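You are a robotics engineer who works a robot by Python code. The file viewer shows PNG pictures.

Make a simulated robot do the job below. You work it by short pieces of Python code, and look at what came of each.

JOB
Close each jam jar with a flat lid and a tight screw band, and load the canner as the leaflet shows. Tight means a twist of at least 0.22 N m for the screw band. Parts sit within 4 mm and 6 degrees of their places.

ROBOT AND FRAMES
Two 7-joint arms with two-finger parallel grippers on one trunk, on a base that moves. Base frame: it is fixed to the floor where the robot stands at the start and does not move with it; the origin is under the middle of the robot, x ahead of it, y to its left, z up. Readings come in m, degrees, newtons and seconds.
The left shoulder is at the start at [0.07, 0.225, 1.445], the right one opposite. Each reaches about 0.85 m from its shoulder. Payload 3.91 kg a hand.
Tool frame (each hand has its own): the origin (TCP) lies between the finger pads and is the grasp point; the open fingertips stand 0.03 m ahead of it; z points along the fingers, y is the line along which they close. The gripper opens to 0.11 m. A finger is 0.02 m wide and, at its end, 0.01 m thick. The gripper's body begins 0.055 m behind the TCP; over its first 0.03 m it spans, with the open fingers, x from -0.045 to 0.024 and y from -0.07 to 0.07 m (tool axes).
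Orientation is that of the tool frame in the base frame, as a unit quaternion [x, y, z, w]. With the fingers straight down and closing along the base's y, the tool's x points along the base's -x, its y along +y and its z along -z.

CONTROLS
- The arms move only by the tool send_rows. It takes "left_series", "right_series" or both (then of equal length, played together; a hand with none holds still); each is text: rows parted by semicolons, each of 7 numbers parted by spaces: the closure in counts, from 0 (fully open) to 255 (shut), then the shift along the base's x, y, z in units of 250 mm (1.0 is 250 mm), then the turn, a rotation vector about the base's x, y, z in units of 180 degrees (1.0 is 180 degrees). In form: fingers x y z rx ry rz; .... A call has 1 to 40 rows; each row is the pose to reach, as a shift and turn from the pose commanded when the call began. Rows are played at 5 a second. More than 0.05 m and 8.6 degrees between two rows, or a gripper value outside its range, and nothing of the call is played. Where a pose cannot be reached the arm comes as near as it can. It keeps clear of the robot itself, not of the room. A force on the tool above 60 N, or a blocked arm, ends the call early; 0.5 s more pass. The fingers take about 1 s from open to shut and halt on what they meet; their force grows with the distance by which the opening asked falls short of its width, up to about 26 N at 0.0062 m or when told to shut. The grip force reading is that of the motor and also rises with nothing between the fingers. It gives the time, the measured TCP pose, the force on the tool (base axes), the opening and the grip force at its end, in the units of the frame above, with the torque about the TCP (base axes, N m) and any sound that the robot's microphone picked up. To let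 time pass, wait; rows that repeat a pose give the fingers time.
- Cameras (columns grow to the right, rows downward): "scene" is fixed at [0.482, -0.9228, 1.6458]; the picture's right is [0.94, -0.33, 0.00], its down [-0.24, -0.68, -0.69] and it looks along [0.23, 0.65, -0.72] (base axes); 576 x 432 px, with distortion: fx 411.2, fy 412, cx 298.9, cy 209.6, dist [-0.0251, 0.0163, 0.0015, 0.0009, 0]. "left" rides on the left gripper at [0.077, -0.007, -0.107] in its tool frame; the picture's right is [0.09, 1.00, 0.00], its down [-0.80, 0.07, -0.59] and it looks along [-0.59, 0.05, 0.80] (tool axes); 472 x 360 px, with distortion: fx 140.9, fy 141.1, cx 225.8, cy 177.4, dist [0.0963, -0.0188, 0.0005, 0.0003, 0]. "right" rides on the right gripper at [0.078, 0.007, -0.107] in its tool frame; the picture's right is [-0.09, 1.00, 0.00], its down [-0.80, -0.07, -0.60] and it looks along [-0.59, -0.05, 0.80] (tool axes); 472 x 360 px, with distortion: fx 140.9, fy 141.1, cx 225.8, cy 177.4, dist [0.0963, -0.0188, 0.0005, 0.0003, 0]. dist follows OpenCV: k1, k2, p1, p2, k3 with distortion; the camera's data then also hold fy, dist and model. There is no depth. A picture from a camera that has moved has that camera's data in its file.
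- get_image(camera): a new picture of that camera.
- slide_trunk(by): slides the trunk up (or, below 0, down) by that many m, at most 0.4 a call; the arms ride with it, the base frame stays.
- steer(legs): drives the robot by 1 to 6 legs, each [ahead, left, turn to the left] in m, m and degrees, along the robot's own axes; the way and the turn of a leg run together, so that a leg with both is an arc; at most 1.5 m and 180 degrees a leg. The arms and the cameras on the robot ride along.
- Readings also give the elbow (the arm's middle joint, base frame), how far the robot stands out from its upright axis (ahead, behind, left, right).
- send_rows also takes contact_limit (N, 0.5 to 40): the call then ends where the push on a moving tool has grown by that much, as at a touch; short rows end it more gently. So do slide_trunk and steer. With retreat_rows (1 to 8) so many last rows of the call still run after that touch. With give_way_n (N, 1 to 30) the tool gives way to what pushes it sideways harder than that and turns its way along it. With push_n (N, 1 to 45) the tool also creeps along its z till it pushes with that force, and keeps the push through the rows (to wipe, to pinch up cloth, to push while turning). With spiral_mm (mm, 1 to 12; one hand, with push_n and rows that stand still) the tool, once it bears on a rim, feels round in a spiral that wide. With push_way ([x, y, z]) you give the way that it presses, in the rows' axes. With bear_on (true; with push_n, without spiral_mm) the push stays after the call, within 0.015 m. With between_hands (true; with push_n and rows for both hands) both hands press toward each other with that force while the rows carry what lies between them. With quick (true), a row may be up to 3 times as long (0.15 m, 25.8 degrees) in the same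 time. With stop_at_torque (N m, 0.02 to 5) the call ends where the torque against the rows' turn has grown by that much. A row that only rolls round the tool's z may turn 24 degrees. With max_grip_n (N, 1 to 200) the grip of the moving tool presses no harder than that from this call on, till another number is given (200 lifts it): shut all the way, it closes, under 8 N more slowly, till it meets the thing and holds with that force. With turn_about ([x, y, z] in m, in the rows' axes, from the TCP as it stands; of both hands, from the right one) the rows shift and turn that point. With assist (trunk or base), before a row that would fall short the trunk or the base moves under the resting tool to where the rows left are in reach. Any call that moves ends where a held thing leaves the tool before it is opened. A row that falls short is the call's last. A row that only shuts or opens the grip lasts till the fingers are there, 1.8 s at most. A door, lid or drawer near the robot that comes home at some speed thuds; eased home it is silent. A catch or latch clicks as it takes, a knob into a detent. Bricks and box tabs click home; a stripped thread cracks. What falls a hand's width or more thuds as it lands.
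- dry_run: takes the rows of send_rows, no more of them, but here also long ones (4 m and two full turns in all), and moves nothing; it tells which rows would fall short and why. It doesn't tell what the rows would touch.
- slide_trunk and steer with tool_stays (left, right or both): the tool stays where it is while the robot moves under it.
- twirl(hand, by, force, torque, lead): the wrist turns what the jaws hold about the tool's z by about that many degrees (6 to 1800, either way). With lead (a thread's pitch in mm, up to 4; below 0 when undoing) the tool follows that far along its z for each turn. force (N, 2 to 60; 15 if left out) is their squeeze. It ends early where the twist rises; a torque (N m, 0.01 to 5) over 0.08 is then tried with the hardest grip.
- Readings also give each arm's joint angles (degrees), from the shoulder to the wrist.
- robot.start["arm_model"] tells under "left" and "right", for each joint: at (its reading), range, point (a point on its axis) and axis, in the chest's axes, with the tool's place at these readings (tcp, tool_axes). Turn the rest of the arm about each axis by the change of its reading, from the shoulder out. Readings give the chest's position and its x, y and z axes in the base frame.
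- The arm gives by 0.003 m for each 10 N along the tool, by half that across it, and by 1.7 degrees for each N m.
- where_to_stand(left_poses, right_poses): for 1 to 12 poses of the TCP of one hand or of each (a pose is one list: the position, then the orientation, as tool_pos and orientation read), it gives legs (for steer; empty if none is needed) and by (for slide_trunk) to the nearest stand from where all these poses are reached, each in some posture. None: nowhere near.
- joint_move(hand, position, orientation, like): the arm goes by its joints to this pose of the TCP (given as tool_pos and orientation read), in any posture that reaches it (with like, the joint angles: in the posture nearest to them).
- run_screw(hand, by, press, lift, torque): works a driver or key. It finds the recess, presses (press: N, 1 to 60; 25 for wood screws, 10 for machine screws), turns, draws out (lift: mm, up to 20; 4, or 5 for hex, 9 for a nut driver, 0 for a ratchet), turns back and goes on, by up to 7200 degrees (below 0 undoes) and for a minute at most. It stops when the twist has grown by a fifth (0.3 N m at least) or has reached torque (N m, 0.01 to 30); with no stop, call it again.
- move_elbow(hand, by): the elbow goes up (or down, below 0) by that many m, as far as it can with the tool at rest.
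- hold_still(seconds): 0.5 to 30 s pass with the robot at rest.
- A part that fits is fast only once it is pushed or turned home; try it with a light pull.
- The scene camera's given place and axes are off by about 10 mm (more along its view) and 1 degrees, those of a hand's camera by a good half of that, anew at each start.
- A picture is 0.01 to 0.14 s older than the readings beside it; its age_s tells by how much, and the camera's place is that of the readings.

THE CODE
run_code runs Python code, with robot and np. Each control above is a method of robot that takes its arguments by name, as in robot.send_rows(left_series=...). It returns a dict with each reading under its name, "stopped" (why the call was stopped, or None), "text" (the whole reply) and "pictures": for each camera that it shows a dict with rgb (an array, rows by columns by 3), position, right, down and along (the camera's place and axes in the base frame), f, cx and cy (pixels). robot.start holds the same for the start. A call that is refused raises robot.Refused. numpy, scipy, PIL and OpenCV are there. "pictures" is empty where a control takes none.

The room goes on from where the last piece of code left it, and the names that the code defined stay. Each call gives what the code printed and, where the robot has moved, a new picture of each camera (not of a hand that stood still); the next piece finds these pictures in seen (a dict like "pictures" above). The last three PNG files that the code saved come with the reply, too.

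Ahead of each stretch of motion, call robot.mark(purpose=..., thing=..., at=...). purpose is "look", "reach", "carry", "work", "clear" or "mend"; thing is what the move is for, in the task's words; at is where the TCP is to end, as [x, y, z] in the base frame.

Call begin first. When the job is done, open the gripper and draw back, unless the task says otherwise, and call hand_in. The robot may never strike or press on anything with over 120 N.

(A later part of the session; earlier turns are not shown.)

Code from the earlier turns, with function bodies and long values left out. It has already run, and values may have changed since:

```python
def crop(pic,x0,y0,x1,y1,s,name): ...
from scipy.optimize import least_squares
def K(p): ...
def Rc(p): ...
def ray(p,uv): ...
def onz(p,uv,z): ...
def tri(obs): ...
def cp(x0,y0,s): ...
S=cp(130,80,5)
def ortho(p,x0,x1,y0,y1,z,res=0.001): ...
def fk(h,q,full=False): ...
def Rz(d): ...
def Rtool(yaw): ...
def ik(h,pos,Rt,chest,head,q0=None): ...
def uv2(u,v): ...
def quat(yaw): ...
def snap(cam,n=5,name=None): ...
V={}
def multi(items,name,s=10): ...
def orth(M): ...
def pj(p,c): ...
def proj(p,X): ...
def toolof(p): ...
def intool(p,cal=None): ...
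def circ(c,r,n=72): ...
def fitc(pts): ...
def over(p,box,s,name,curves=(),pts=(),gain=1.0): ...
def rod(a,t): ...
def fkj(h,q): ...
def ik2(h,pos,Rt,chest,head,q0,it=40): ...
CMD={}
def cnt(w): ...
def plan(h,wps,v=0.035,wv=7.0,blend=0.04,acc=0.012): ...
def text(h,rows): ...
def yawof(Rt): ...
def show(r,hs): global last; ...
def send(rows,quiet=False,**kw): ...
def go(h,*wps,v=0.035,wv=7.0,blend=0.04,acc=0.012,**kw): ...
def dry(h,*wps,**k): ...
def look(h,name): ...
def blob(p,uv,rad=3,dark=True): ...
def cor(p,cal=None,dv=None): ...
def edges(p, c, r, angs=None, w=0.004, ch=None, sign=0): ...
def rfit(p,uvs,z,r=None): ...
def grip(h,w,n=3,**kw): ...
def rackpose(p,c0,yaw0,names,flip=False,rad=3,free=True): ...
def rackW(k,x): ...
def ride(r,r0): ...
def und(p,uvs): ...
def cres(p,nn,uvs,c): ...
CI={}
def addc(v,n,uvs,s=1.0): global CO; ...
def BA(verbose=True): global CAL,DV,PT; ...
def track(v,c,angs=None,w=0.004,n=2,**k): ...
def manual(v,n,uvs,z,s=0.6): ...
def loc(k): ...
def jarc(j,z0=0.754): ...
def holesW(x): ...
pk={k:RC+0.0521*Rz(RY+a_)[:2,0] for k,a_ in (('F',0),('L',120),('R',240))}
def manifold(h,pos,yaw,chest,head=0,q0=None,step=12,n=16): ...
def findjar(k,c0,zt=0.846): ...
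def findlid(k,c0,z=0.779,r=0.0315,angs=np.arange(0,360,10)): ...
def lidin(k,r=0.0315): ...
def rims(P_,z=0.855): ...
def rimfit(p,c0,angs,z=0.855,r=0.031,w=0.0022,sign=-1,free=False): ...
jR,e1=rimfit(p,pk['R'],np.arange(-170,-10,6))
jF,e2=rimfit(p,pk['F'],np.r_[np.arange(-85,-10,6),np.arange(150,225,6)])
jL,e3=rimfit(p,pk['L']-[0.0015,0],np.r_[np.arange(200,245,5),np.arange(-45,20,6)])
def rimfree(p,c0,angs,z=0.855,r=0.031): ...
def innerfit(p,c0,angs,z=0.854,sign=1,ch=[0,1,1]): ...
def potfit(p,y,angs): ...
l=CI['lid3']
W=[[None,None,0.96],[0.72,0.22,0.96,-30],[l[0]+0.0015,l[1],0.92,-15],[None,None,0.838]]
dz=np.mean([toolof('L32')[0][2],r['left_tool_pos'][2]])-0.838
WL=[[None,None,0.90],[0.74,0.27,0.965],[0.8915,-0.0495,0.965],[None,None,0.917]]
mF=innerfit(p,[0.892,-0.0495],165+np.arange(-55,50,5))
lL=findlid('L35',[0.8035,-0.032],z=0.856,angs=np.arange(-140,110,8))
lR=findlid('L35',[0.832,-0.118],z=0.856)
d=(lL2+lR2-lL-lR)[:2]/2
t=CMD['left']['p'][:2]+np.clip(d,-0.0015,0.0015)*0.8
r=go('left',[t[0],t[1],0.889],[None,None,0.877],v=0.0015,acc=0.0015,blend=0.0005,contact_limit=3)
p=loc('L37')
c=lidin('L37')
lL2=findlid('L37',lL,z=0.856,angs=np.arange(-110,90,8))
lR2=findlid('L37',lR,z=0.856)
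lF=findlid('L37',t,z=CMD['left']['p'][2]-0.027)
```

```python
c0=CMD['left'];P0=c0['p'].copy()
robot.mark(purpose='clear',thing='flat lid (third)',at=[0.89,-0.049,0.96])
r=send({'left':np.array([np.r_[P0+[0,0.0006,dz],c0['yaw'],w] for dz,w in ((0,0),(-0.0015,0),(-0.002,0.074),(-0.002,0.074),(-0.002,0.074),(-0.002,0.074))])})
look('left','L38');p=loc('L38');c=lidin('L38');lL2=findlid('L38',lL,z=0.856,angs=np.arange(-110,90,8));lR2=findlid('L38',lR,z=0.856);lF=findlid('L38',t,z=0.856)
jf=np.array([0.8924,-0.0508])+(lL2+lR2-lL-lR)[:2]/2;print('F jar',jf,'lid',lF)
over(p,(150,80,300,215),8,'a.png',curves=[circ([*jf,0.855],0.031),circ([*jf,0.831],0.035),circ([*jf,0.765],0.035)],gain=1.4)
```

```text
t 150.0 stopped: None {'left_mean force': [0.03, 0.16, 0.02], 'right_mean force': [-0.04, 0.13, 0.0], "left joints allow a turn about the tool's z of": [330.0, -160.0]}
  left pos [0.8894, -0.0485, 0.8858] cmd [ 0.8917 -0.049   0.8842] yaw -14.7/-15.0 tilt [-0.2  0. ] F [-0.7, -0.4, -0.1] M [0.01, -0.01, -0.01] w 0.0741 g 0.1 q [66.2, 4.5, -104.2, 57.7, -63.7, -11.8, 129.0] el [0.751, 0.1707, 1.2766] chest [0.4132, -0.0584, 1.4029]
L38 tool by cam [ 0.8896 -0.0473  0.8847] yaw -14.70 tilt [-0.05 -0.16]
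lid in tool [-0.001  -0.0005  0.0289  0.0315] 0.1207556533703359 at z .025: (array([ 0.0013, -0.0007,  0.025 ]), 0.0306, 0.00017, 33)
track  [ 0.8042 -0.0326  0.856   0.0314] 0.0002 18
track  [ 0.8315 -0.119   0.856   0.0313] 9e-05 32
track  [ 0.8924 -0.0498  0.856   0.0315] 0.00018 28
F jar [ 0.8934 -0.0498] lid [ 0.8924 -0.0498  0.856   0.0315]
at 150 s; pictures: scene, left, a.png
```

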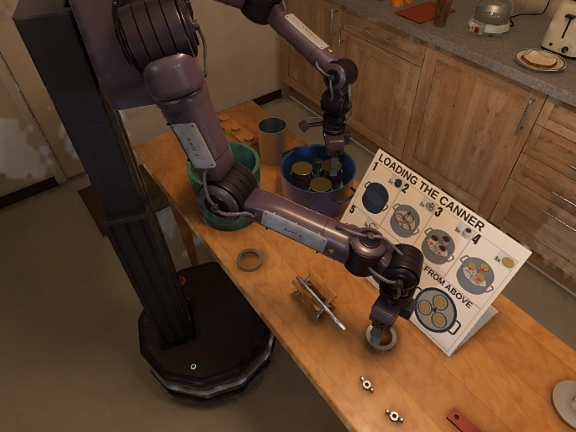

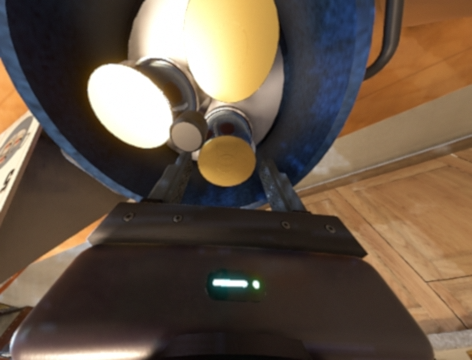

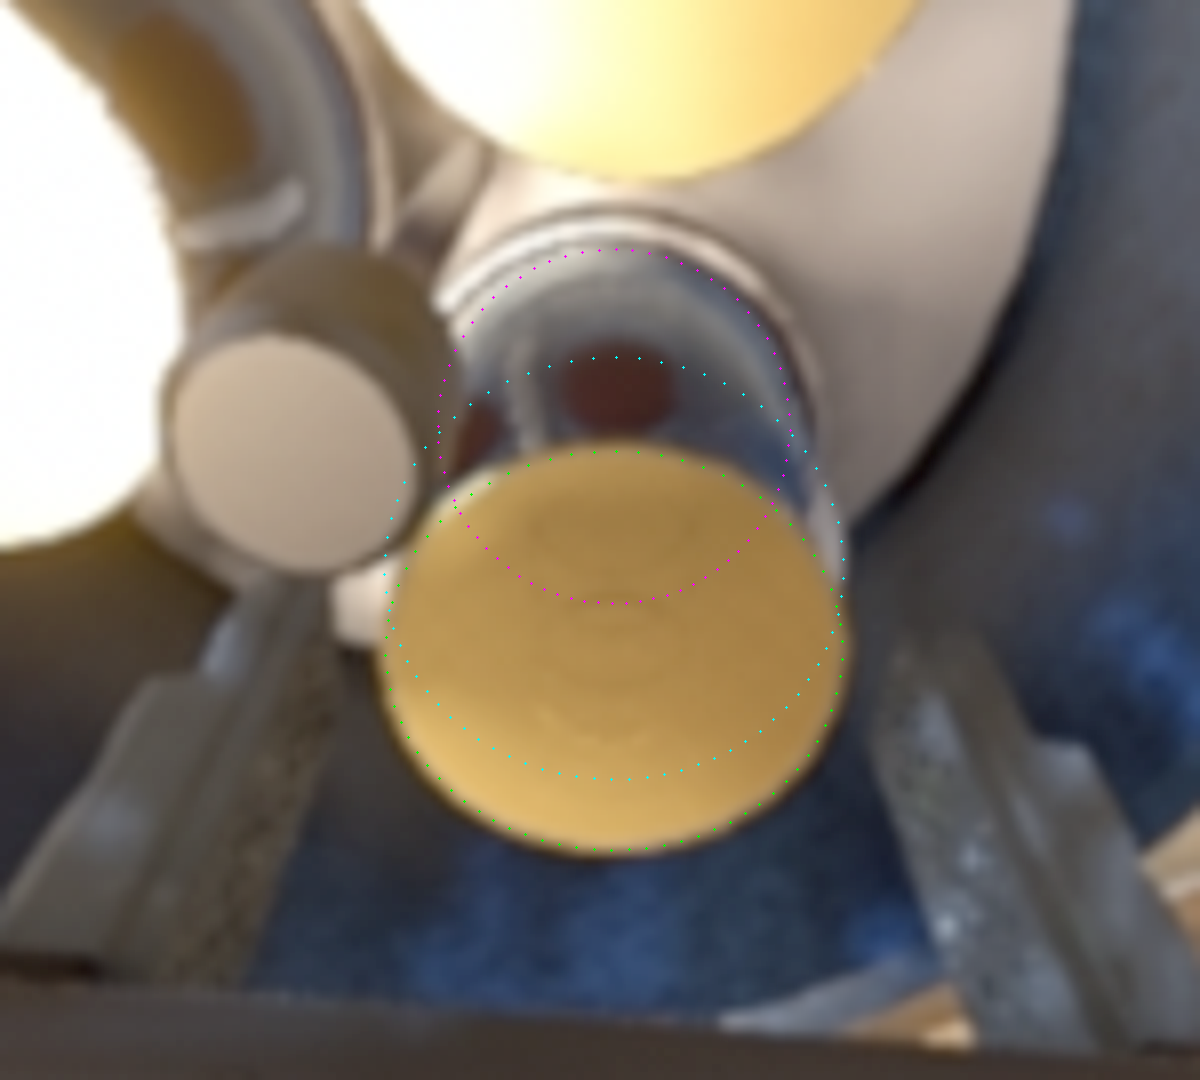

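```python
K_=dict(wv=8.5,blend=0.001,acc=0.035)
for y in (30,45,60): print('F',y);dry('left',[None,None,0.875],[None,None,None,y],[None,None,None,-30],[None,None,None,y],**K_)
print('F flipped');dry('left',[None,None,0.95],[None,None,None,-117],[None,None,0.875],[None,None,None,-207],**K_)
print('L');dry('left',[None,None,0.95],[*pk['L'],0.95,3],[None,None,0.875],[None,None,None,-87],[None,None,None,3],**K_)
for v in ('S0','L8','L7'): track(v,[0.767,0.16,0.893,0.047],angs=np.arange(-100,100,10),w=0.008)
print('bolt',tri([(cor('S0'),S(583,495)),(cor('L6'),(140.5,157.5)),(cor('L0'),(35,150))]))
over(cor('L6'),(110,130,180,180),14,'a.png');over(cor('L8'),(340,0,472,90),8,'b.png',curves=[circ([0.767,0.16,0.893],0.047)])
print([onz(cor('S0'),S(*u),0.94) for u in [(547,512),(578,548),(625,532),(597,498)]])
```

```text
F 30
21 every row is in reach
F 45
26 every row is in reach
F 60
31 every row is in reach
F flipped
27 every row is in reach
L
29 every row is in reach
track S0 [0.7681 0.1615 0.893  0.0433] 0.00025 20
track L8 [0.766  0.1618 0.893  0.0448] 7e-05 19
track L7 [0.767  0.1654 0.893  0.0463] 0.00031 13
bolt (array([ 0.5968, -0.0362,  0.8589]), [array([-10.7,   4.2]), array([-2.4, 11.3]), array([15.1,  2. ])])
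[array([ 0.5941, -0.1273,  0.94  ]), array([ 0.6027, -0.1595,  0.94  ]), array([ 0.6286, -0.1557,  0.94  ]), array([ 0.6215, -0.1252,  0.94  ])]
at 150 s; pictures: scene, a.png, b.png
```

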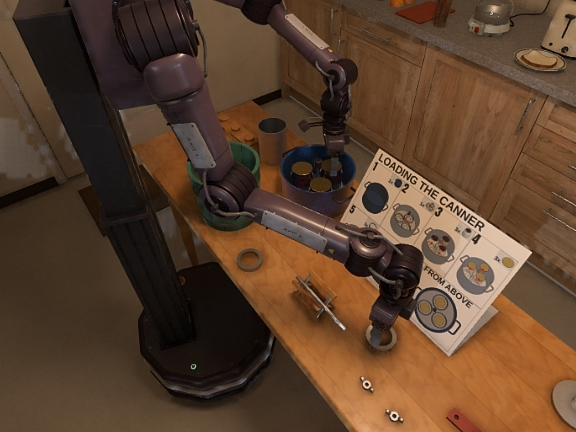

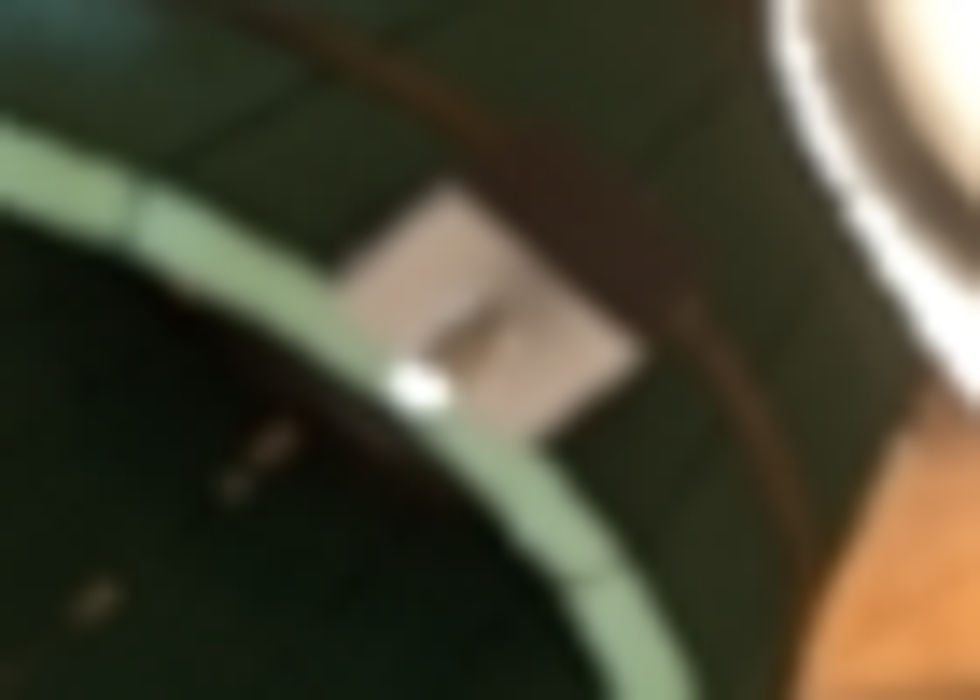

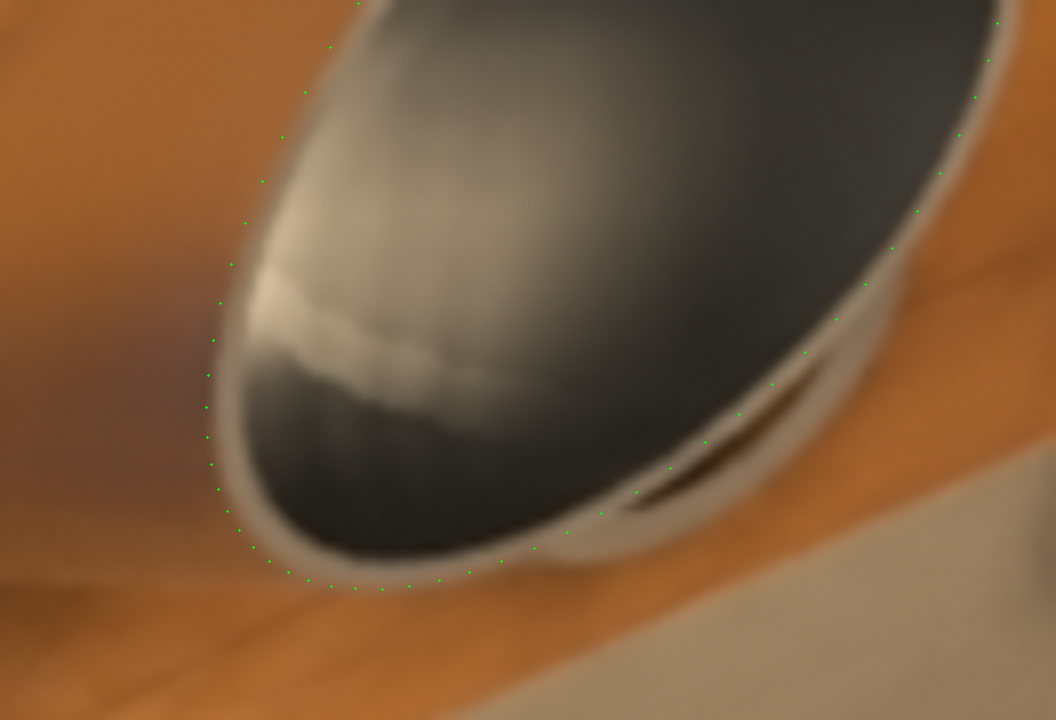

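```python
pt=intool('L3');l3=cp(170,45,6)
def onx(p,uv,x): o,d=ray(p,uv);return o+d*(x-o[0])/d[0]
print([onx(pt,l3(*u),0.0105) for u in [(258,745),(437,758),(232,940),(470,955),(290,665),(402,668)]])
def findband(k,c0,z=0.7705,r=0.0256,angs=np.arange(0,360,10),w=0.005):
    p=loc(k);e,c=track(p,[c0[0],c0[1],z,r],angs=angs,ch=[0,0,1],sign=1,w=w);return c
b=CI['b3i'];robot.mark(purpose='reach',thing='screw band (far left)',at=[b[0],b[1],0.787])
W=[[None,None,0.96],[0.84,0.15,0.96,0,0.085],[b[0]+0.002,b[1],0.955,15],[None,None,0.84]]
assert 'every row' in dry('left',*W,blend=0.025)['text']
r=go('left',*W,blend=0.025,max_grip_n=200);look('left','L39');snap('scene',name='S15')
c=findband('L39',b[:2]+[0.002,0]);dz=np.mean([toolof('L39')[0][2],r['left_tool_pos'][2]])-0.84;print('dz',dz)
over(loc('L39'),(170,85,290,190),10,'a.png',curves=[circ(c[:3],c[3]),circ(c[:3],0.0355),circ([*c[:2],0.754],0.0355)])
over(cor('S15'),(275,135,365,215),13,'c.png',curves=[circ([*j,0.855],0.031) for j in (jR,jF,jL)],gain=1.5)
```

```text
[array([ 0.0105, -0.0133, -0.0011]), array([ 0.0105,  0.0127, -0.0009]), array([ 0.0105, -0.0131, -0.0396]), array([ 0.0105,  0.0126, -0.0395]), array([ 0.0105, -0.0099,  0.0243]), array([0.0105, 0.0092, 0.0265])]
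18 every row is in reach
t 154.8 stopped: None {"left joints allow a turn about the tool's z of": [310.0, -50.0]}
  left pos [0.8077, 0.3054, 0.8406] cmd [0.809  0.3053 0.84  ] yaw 15.4/15.0 tilt [ 0.1 -0.2] F [0.9, -0.4, -0.5] M [-0.02, 0.02, -0.01] w 0.0832 g 0.0 q [56.7, 57.9, -103.0, 81.5, -45.9, -11.2, 126.7] el [0.623, 0.4146, 1.3014] chest [0.4114, -0.0552, 1.4023]
L39 tool by cam [0.8074 0.3058 0.8404] yaw 15.30 tilt [ 0.15 -0.03]
track  [0.8086 0.3048 0.7705 0.0254] 8e-05 36
dz 0.00048681023816909974
at 155 s; pictures: scene, left, a.png, c.png
```

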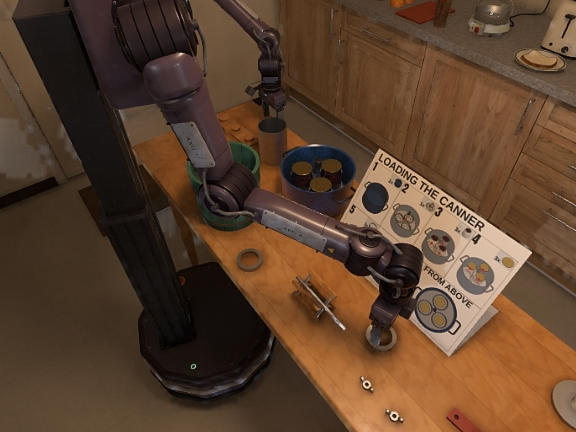

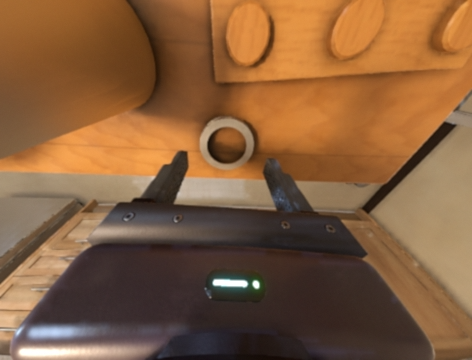

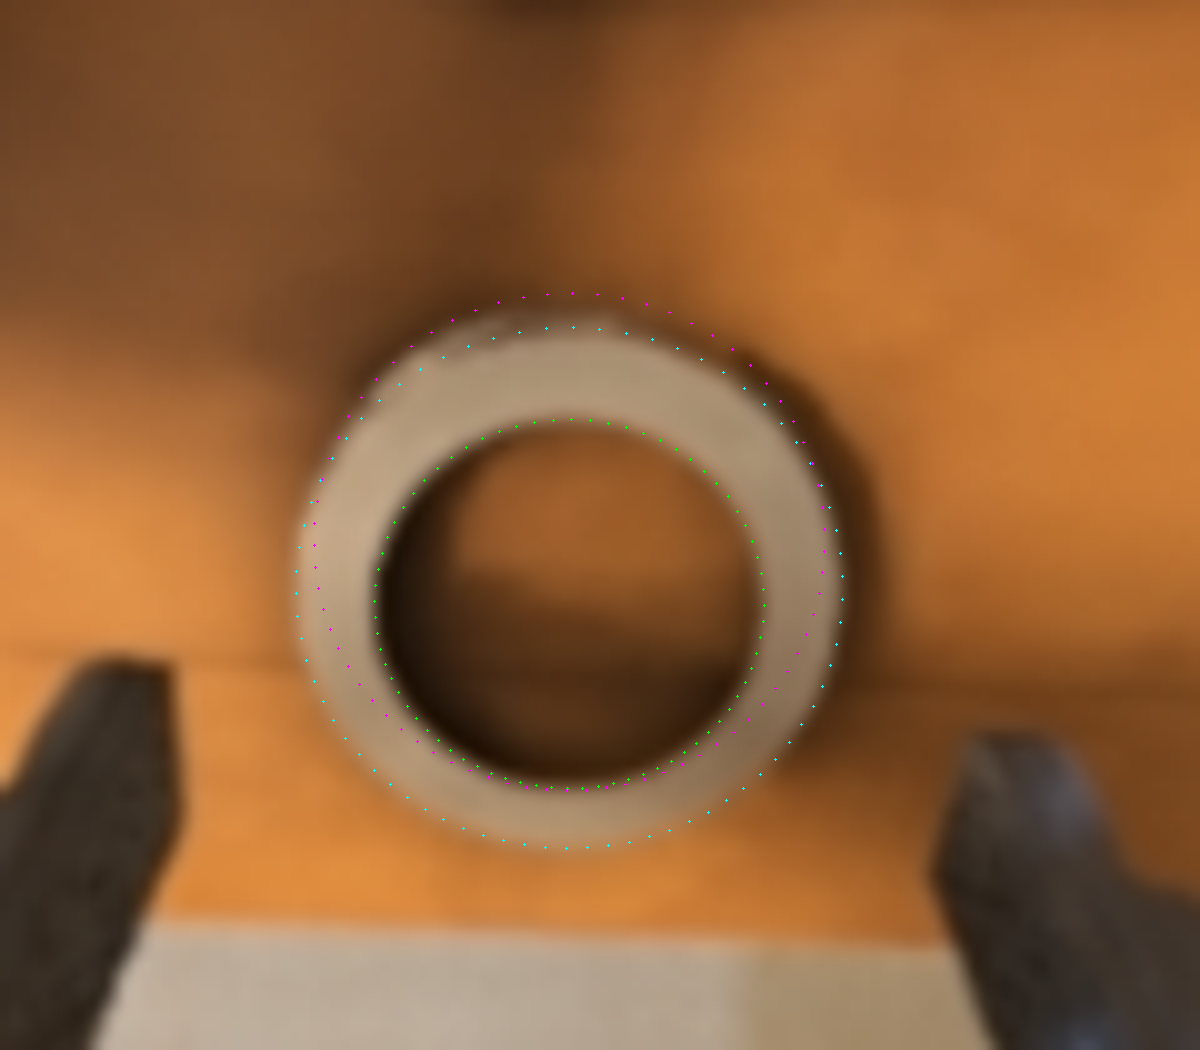

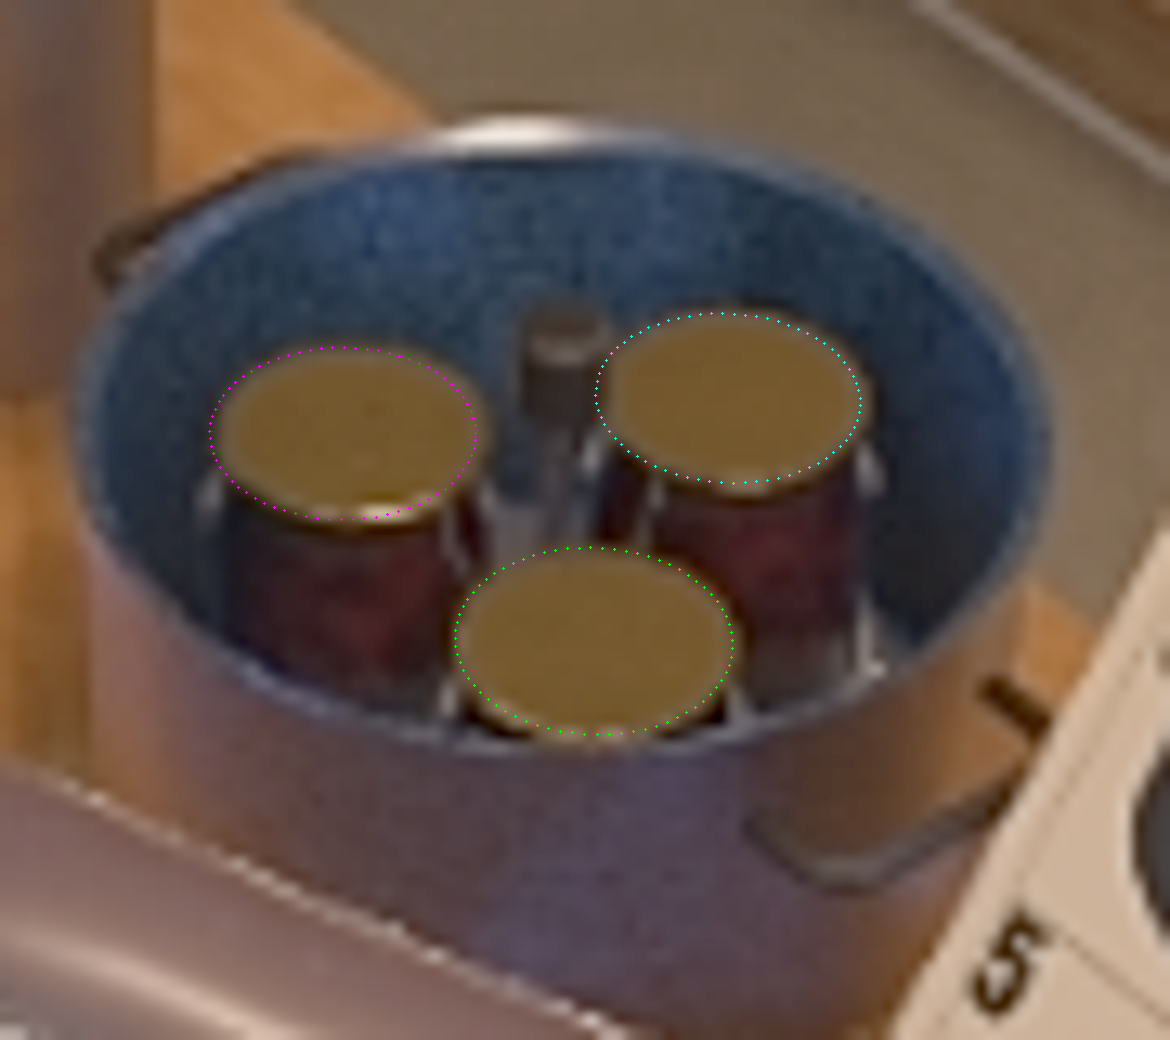

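```python
r=go('left',[c[0],c[1],0.82],[None,None,0.788],v=0.014,acc=0.005,blend=0.008)
r=grip('left',0.0,1)
look('left','L40')
def bandin(k,r=0.0256,z0=0.018):
    p=intool(k);c=np.array([0,0,z0,r])
    for i in range(2):
        e=edges(p,c[:3],r,np.arange(0,360,8),0.004,ch=[0,0,1],sign=1);nn=und(p,e)
        s=least_squares(lambda x:cres(p,nn,e,np.r_[x,r]),c[:3],x_scale=0.001,loss='cauchy',f_scale=0.3);c[:3]=s.x
    print('band in tool',c,np.median(np.abs(s.fun)),'at z0:',rfit(p,e,z0));return c
c=bandin('L40',z0=0.0185);over(intool('L40'),(150,90,300,215),8,'a.png',curves=[circ(c[:3],c[3]),circ(c[:3],0.0355)])
```

```text
t 156.5 stopped: None {"left joints allow a turn about the tool's z of": [320.0, -220.0]}
  left pos [0.8066, 0.3047, 0.7895] cmd [0.8086 0.3048 0.788 ] yaw 15.3/15.0 tilt [0. 0.] F [0.0, 1.2, 2.3] M [0.14, 0.03, -0.05] w 0.0833 g 0.5 q [52.5, 50.8, -105.4, 70.8, -39.9, -8.4, 125.1] el [0.6377, 0.3908, 1.2745] chest [0.4111, -0.0553, 1.4023]
t 157.7 stopped: None {'left_mean force': [0.15, 0.44, 2.28], 'right_mean force': [0.01, 0.14, 0.05], "left joints allow a turn about the tool's z of": [320.0, -220.0]}
  left pos [0.8063, 0.3045, 0.7894] cmd [0.8086 0.3048 0.788 ] yaw 15.3/15.0 tilt [-0.1 -0. ] F [-0.5, 0.3, 2.9] M [0.01, 0.0, -0.01] w 0.0697 g 26.4 q [52.5, 50.7, -105.4, 70.7, -40.1, -8.4, 125.1] el [0.6378, 0.3871, 1.2726] chest [0.4111, -0.0555, 1.4023]
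L40 tool by cam [0.8059 0.3064 0.7912] yaw 15.25 tilt [-0.07  0.04]
band in tool [-0.0009  0.0002  0.02    0.0256] 0.011425374822803371 at z0: (array([-0.    ,  0.0001,  0.0185]), 0.0253, 3e-05, 45)
at 158 s; pictures: scene, left, a.png
```

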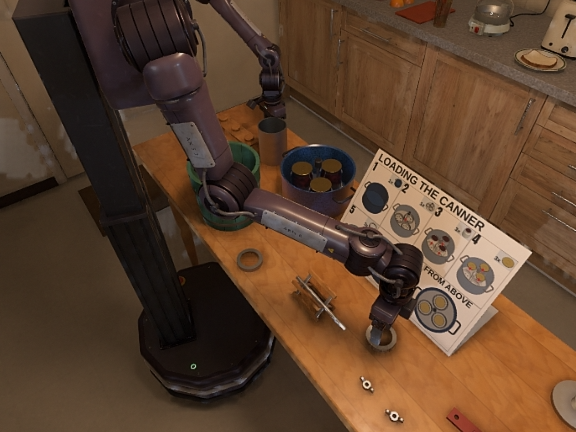

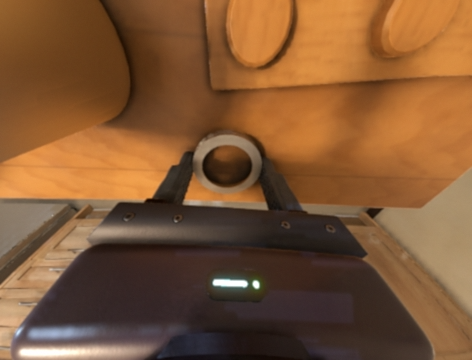

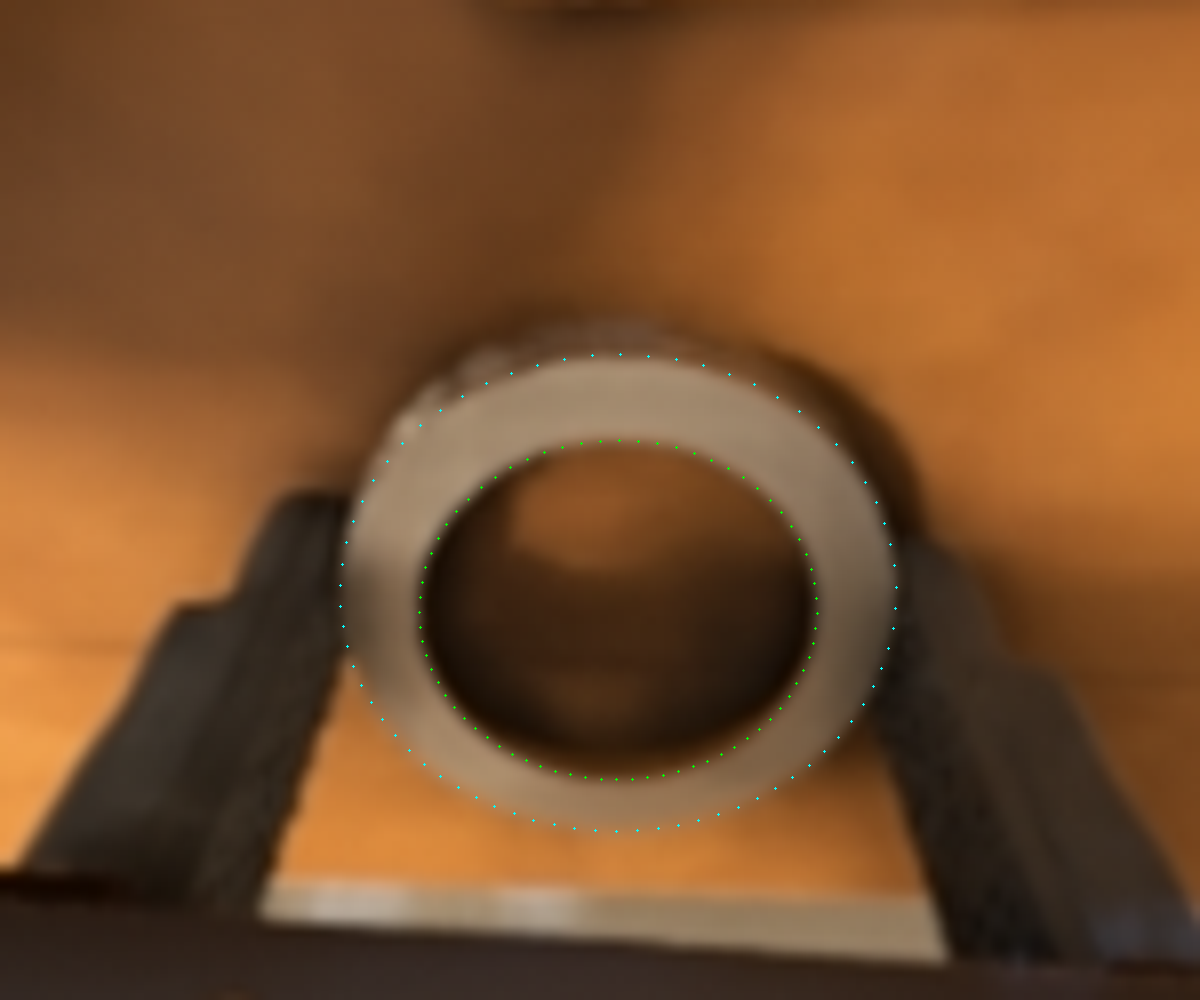

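```python
WL=[[None,None,0.96],[0.85,0.13,0.96,22],[0.892,-0.0495,0.955,45],[None,None,0.912,55]]
assert 'every row is in reach' in dry('left',*WL,v=0.03,acc=0.005,blend=0.02)['text']
robot.mark(purpose='carry',thing='screw band (far left)',at=[0.89,-0.049,0.88])
r=go('left',*WL,v=0.03,acc=0.005,blend=0.02)
look('left','L41');p=loc('L41');band_t=bandin('L41',z0=0.0185)
LD={'F':np.array([0.8924,-0.0498]),'L':np.array([0.8038,-0.0326]),'R':np.array([0.8313,-0.119])}
over(p,(110,0,370,215),5.3,'a.png',curves=[circ([*LD[k],0.856],0.0315) for k in LD],gain=1.3)
```

```text
25 left hand would fall short: row 18, 19, 20, 21, 22, 23, 24, 25 (row 18: joint 5, 7 at its end (1 is at the shoulder); short by 0.018 m and 2.0 degrees; another posture of the arm reaches the last pose; with assist the robot looks for a place from which the rows are in reach)
Traceback (most recent call last):
  File "code72", line 3, in <module>
    assert 'every row is in reach' in dry('left',*WL,v=0.03,acc=0.005,blend=0.02)['text']
           ^^^^^^^^^^^^^^^^^^^^^^^^^^^^^^^^^^^^^^^^^^^^^^^^^^^^^^^^^^^^^^^^^^^^^^^^^^^^^^
AssertionError
at 158 s; pictures: scene
```

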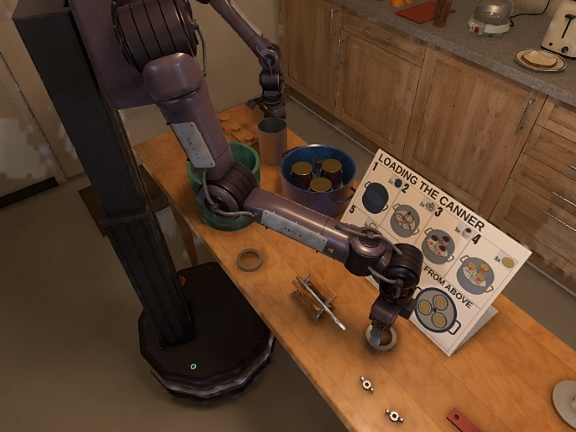

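```python
WL=[[None,None,0.87,15],[None,None,0.955,-20],[0.891,-0.0495,0.96,-122],[None,None,0.912,-123]]
assert 'every row is in reach' in dry('left',*WL,v=0.03,wv=8,acc=0.005,blend=0.02)['text']
robot.mark(purpose='carry',thing='screw band (far left)',at=[0.89,-0.049,0.88])
r=go('left',*WL,v=0.03,wv=8,acc=0.005,blend=0.02)
look('left','L41');p=loc('L41');band_t=bandin('L41',z0=0.0185)
LD={'F':np.array([0.8924,-0.0498]),'L':np.array([0.8038,-0.0326]),'R':np.array([0.8313,-0.119])}
over(p,(130,70,330,215),6.5,'a.png',curves=[circ([*LD[k],0.856],0.0315) for k in LD],gain=1.3)
```

```text
27 every row is in reach
t 164.2 stopped: None {"left joints allow a turn about the tool's z of": [220.0, -270.0]}
  left pos [0.8902, -0.0508, 0.9133] cmd [ 0.891  -0.0495  0.912 ] yaw -122.4/-123.0 tilt [-0.   0.3] F [0.4, -0.1, -0.4] M [-0.03, -0.04, -0.01] w 0.0697 g 25.5 q [75.5, 4.1, -114.3, 65.1, -61.0, -3.1, 31.0] el [0.7642, 0.1701, 1.3211] chest [0.4122, -0.0585, 1.4013]
L41 tool by cam [ 0.8903 -0.0482  0.9137] yaw -122.54 tilt [-0.05  0.05]
band in tool [ 0.001  -0.      0.0181  0.0256] 0.29436389868230334 at z0: (array([ 0.0014, -0.    ,  0.0185]), 0.0263, 0.0005, 45)
at 164 s; pictures: scene, left, a.png
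```

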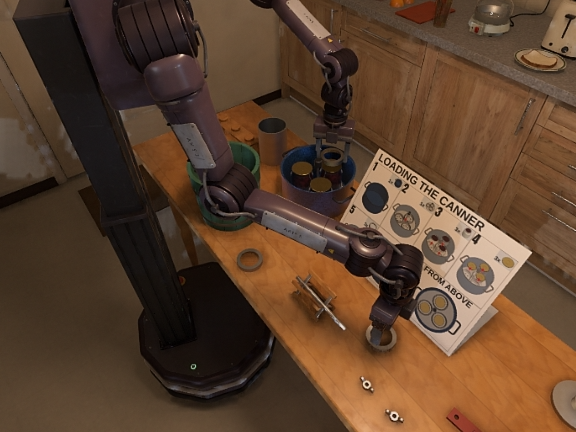

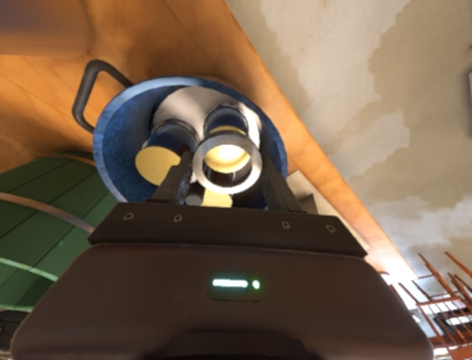

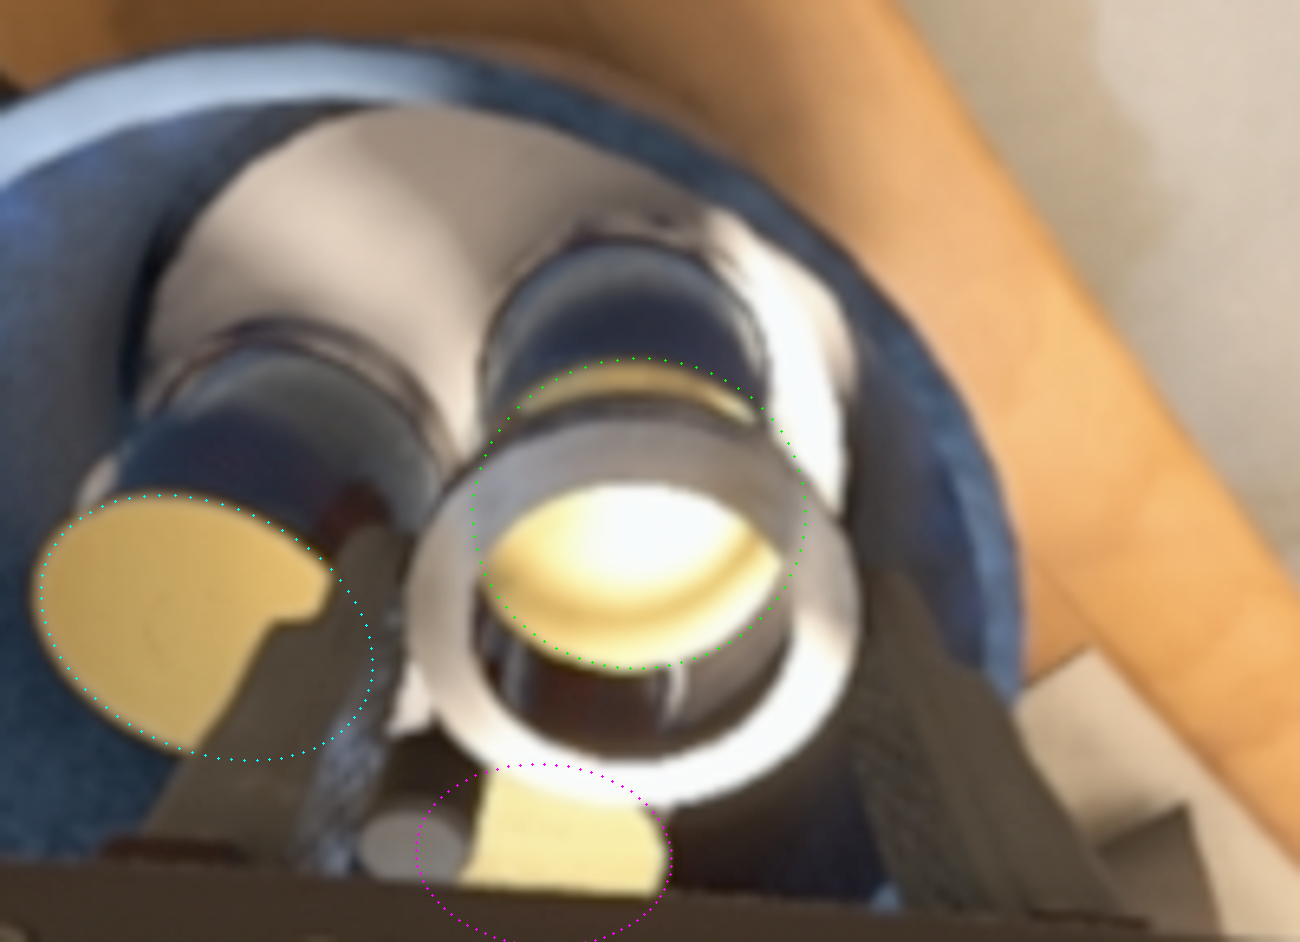

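```python
def fit3(p,c0,r,angs,ch,sign,w=0.003):
    c=np.array(c0,float)
    for i in range(3):
        e=edges(p,c,r,angs,w if i==0 else 0.002,ch=ch,sign=sign);e=e[(e[:,1]>1)];nn=und(p,e)
        s=least_squares(lambda x:cres(p,nn,e,np.r_[x,r]),c,x_scale=0.001,loss='cauchy',f_scale=0.3);c=s.x
    print('fit3',c,round(float(np.median(np.abs(s.fun))),2),'at z0',rfit(p,e,c0[2])[:2]);return c,rfit(p,e,c0[2])[0]
def lidthru(k,c0):
    y=V[k]['cmd']['yaw'];return fit3(loc(k),[c0[0],c0[1],0.856],0.0315,y+np.r_[np.arange(-55,56,5),180+np.arange(-32,33,4)],[1,1,-0.7],-1)
cF=lidthru('L41',[0.891,-0.0497])
fit3(p,[0.802,-0.032,0.856],0.0315,np.arange(10,200,6),[1,1,-1],-1)
bt=fit3(intool('L41'),[0,0,0.0195],0.0355,np.r_[np.arange(-75,76,6),np.arange(100,261,6)],[1,1,1],-1,0.002)
bt0=fit3(intool('L40'),[0,0,0.0195],0.0355,np.r_[np.arange(-75,76,6),np.arange(100,261,6)],[0,0,1],-1,0.002)
over(intool('L41'),(150,90,300,215),8,'a.png',curves=[circ([-0.0009,0.0002,0.02],0.0256),circ([-0.0009,0.0002,0.02],0.0355)])
```

```text
fit3 [ 0.8901 -0.0497  0.8554] 0.09 at z0 (array([ 0.8902, -0.0494,  0.856 ]), 0.0314)
fit3 [ 0.8037 -0.0322  0.8572] 0.06 at z0 (array([ 0.8027, -0.0326,  0.856 ]), 0.0317)
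fit3 [-0.001   0.0002  0.0192] 0.16 at z0 (array([-0.0011,  0.0002,  0.0195]), 0.0356)
fit3 [-0.0012  0.0002  0.02  ] 0.13 at z0 (array([-0.0008,  0.0001,  0.0195]), 0.0354)
at 164 s; pictures: a.png
```

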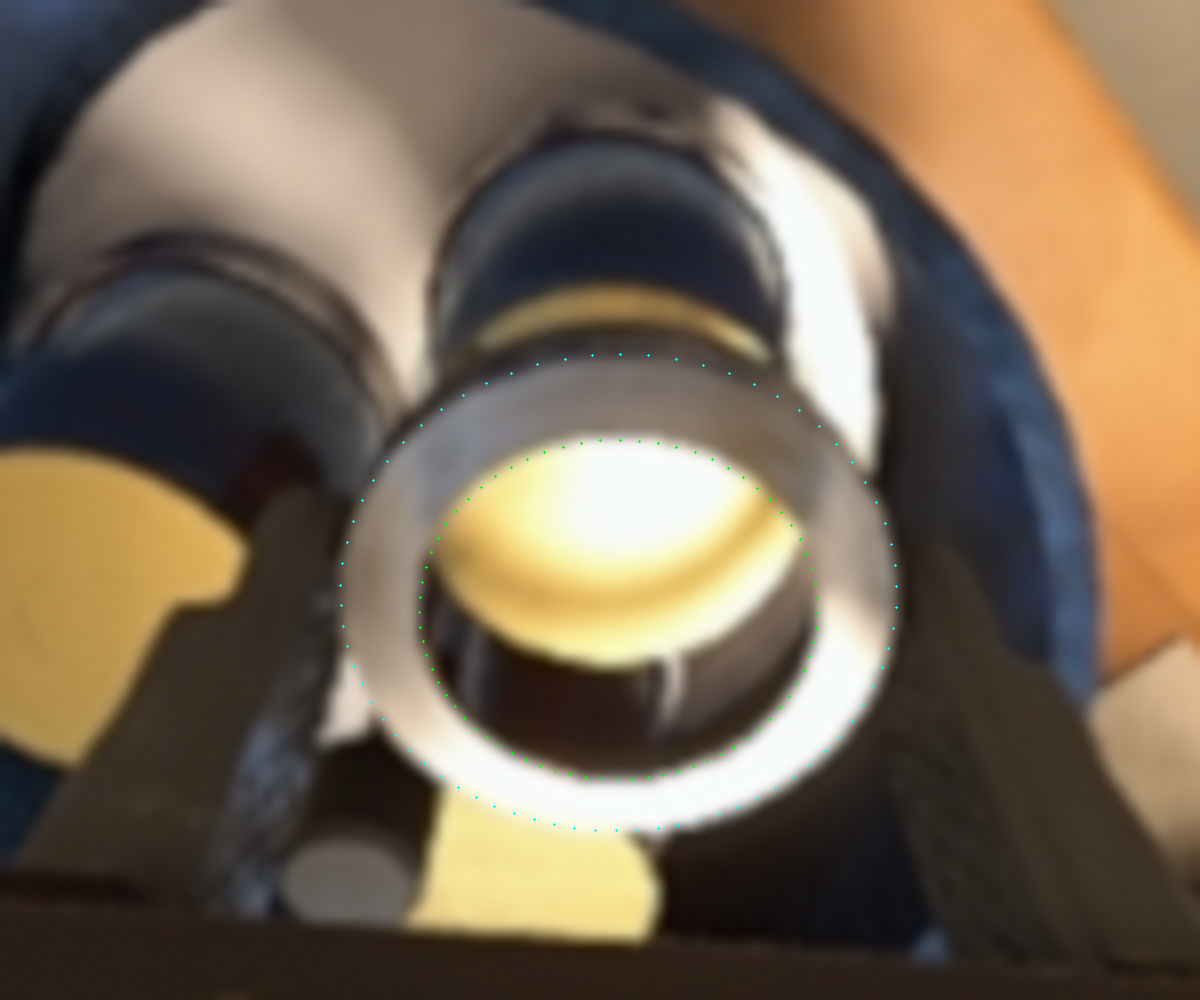

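```python
r=go('left',[0.8907,-0.0488,0.903],[None,None,0.892],v=0.007,acc=0.004,blend=0.004)
look('left','L42');p=loc('L42');cL=fit3(p,[0.8027,-0.0326,0.856],0.0315,np.arange(10,200,6),[1,1,-1],-1);d=cL[1][:2]-[0.8027,-0.0326];print(d)
t=CMD['left']['p'][:2]+np.clip(d,-0.001,0.001)*0.6
r=go('left',[t[0],t[1],0.891],[None,None,0.874],v=0.0015,acc=0.0015,blend=0.0005,contact_limit=3);CMD['left']['p'][:2]=t
look('left','L43');p=loc('L43');over(p,(130,70,330,215),6.5,'a.png',gain=1.3)
```

```text
t 165.6 stopped: None {"left joints allow a turn about the tool's z of": [220.0, -270.0]}
  left pos [0.8898, -0.0477, 0.8936] cmd [ 0.8907 -0.0488  0.892 ] yaw -122.4/-123.0 tilt [-0.   0.3] F [0.2, 0.5, -0.7] M [-0.03, 0.02, 0.0] w 0.0697 g 26.4 q [73.3, 3.0, -115.4, 61.9, -59.3, -3.3, 29.6] el [0.7611, 0.1645, 1.3097] chest [0.4122, -0.0584, 1.4013]
L42 tool by cam [ 0.8901 -0.0471  0.8943] yaw -122.61 tilt [-0.01  0.18]
fit3 [ 0.8039 -0.0326  0.8556] 0.09 at z0 (array([ 0.8043, -0.0324,  0.856 ]), 0.0314)
[0.0016 0.0002]
t 168.1 stopped: stopped in row 10 (left hand): the force on the tool changed by as much as was asked; the commanded pose now lies on the row's line, as far along as the tool got {"left joints allow a turn about the tool's z of": [220.0, -260.0], 'stopped in row 10 (left hand)': "the force on the tool changed by as much as was asked; the commanded pose now lies on the row's line, as far along as the tool got"}
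  left pos [0.8896, -0.0481, 0.8814] cmd [ 0.8896 -0.0487  0.8814] yaw -122.4/-123.0 tilt [-0.1  0.1] F [-1.0, -1.2, -0.6] M [-0.04, 0.03, 0.04] w 0.0697 g 26.1 q [71.6, 2.0, -116.1, 59.1, -58.0, -3.0, 28.3] el [0.763, 0.1591, 1.2965] chest [0.412, -0.0586, 1.4013]
L43 tool by cam [ 0.8895 -0.0487  0.8816] yaw -122.48 tilt [-0.11 -0.09]
at 168 s; pictures: scene, left, a.png
```

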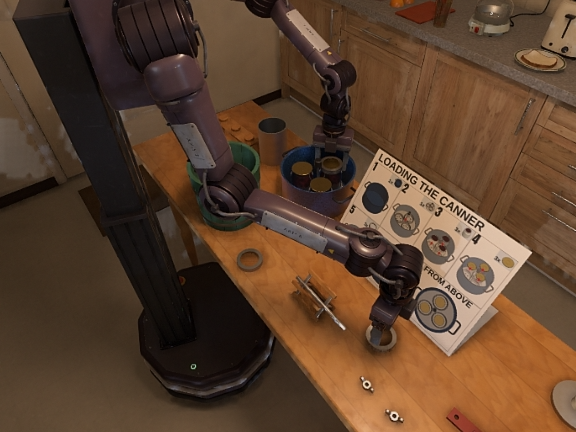

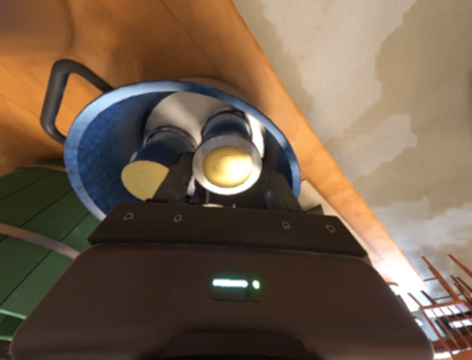

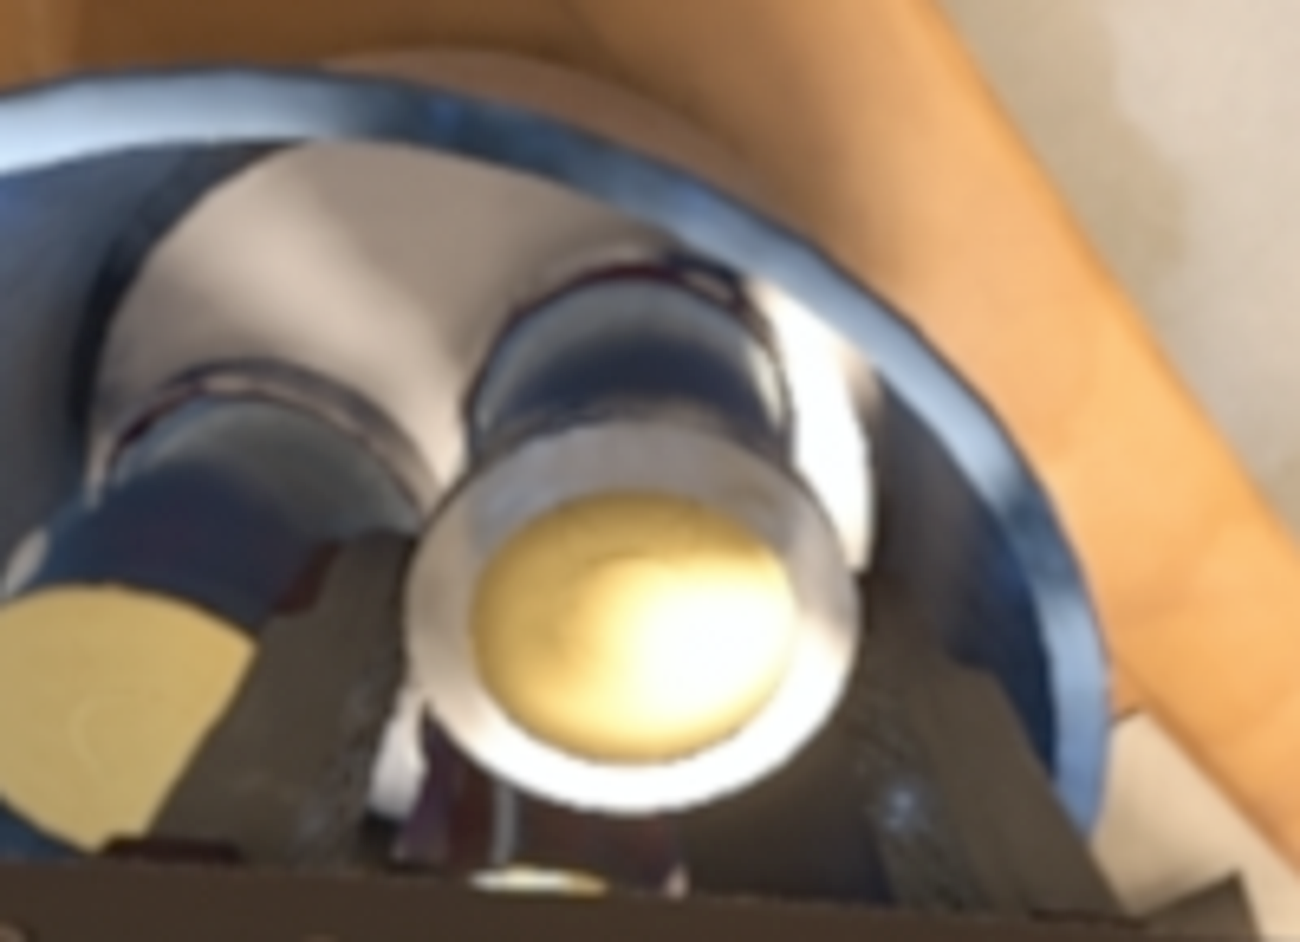

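```python
def stroke(h,y1,step=8,push=6,tq=0.25,off=0.0,hold=2,**kw):
    c=CMD[h];y0=c['yaw'];n=int(np.ceil(abs(y1-y0)/step));P0=c['p'].copy()
    ys=list(np.linspace(y0,y1,n+1)[1:])+[y1]*hold
    rows=np.array([np.r_[P0+off*(Rz(y)[:,0]-Rz(y0)[:,0]),y,0.0] for y in ys])
    if push: kw['push_n']=push
    if tq: kw['stop_at_torque']=tq
    r=send({h:rows},**kw)
    y=CMD[h]['yaw'];CMD[h]['p']=P0+off*(Rz(y)[:,0]-Rz(y0)[:,0]);CMD[h]['p'][2]=r[h+'_tool_pos'][2]
    TURN[h]+=y0-y;print('turned in all',TURN[h]);return r
TURN={'left':0,'right':0}
robot.mark(purpose='work',thing='screw band (far jar)',at=[0.89,-0.049,0.879])
r=stroke('left',-210,step=7,tq=0.2,off=-0.001)
print(r['text'].split('chest axes')[1])
look('left','L44');over(loc('L44'),(110,60,350,215),5.5,'a.png',gain=1.3)
```

```text
t 171.5 stopped: None {'left_mean force': [-2.7, 0.76, 5.06], 'right_mean force': [0.04, 0.28, 0.01], "left joints allow a turn about the tool's z of": [130.0, -350.0]}
  left pos [0.8912, -0.0491, 0.8804] cmd [ 0.8916 -0.05    0.8814] yaw 150.3/-210.0 tilt [-0.3  0.1] F [-2.9, 0.2, 4.1] M [-0.01, -0.02, 0.03] w 0.0697 g 26.7 q [81.5, -5.4, -137.8, 62.6, -43.6, 11.7, -42.7] el [0.7683, 0.1244, 1.3447] chest [0.4115, -0.0576, 1.4013]
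turned in all 87.0
: [[1.0, -0.0042, -0.0033], [0.0042, 1.0, 0.0017], [0.0033, -0.0017, 1.0]]
L44 tool by cam [ 0.8921 -0.0477  0.8799] yaw 150.20 tilt [-0.31  0.1 ]
at 172 s; pictures: scene, left, a.png
```

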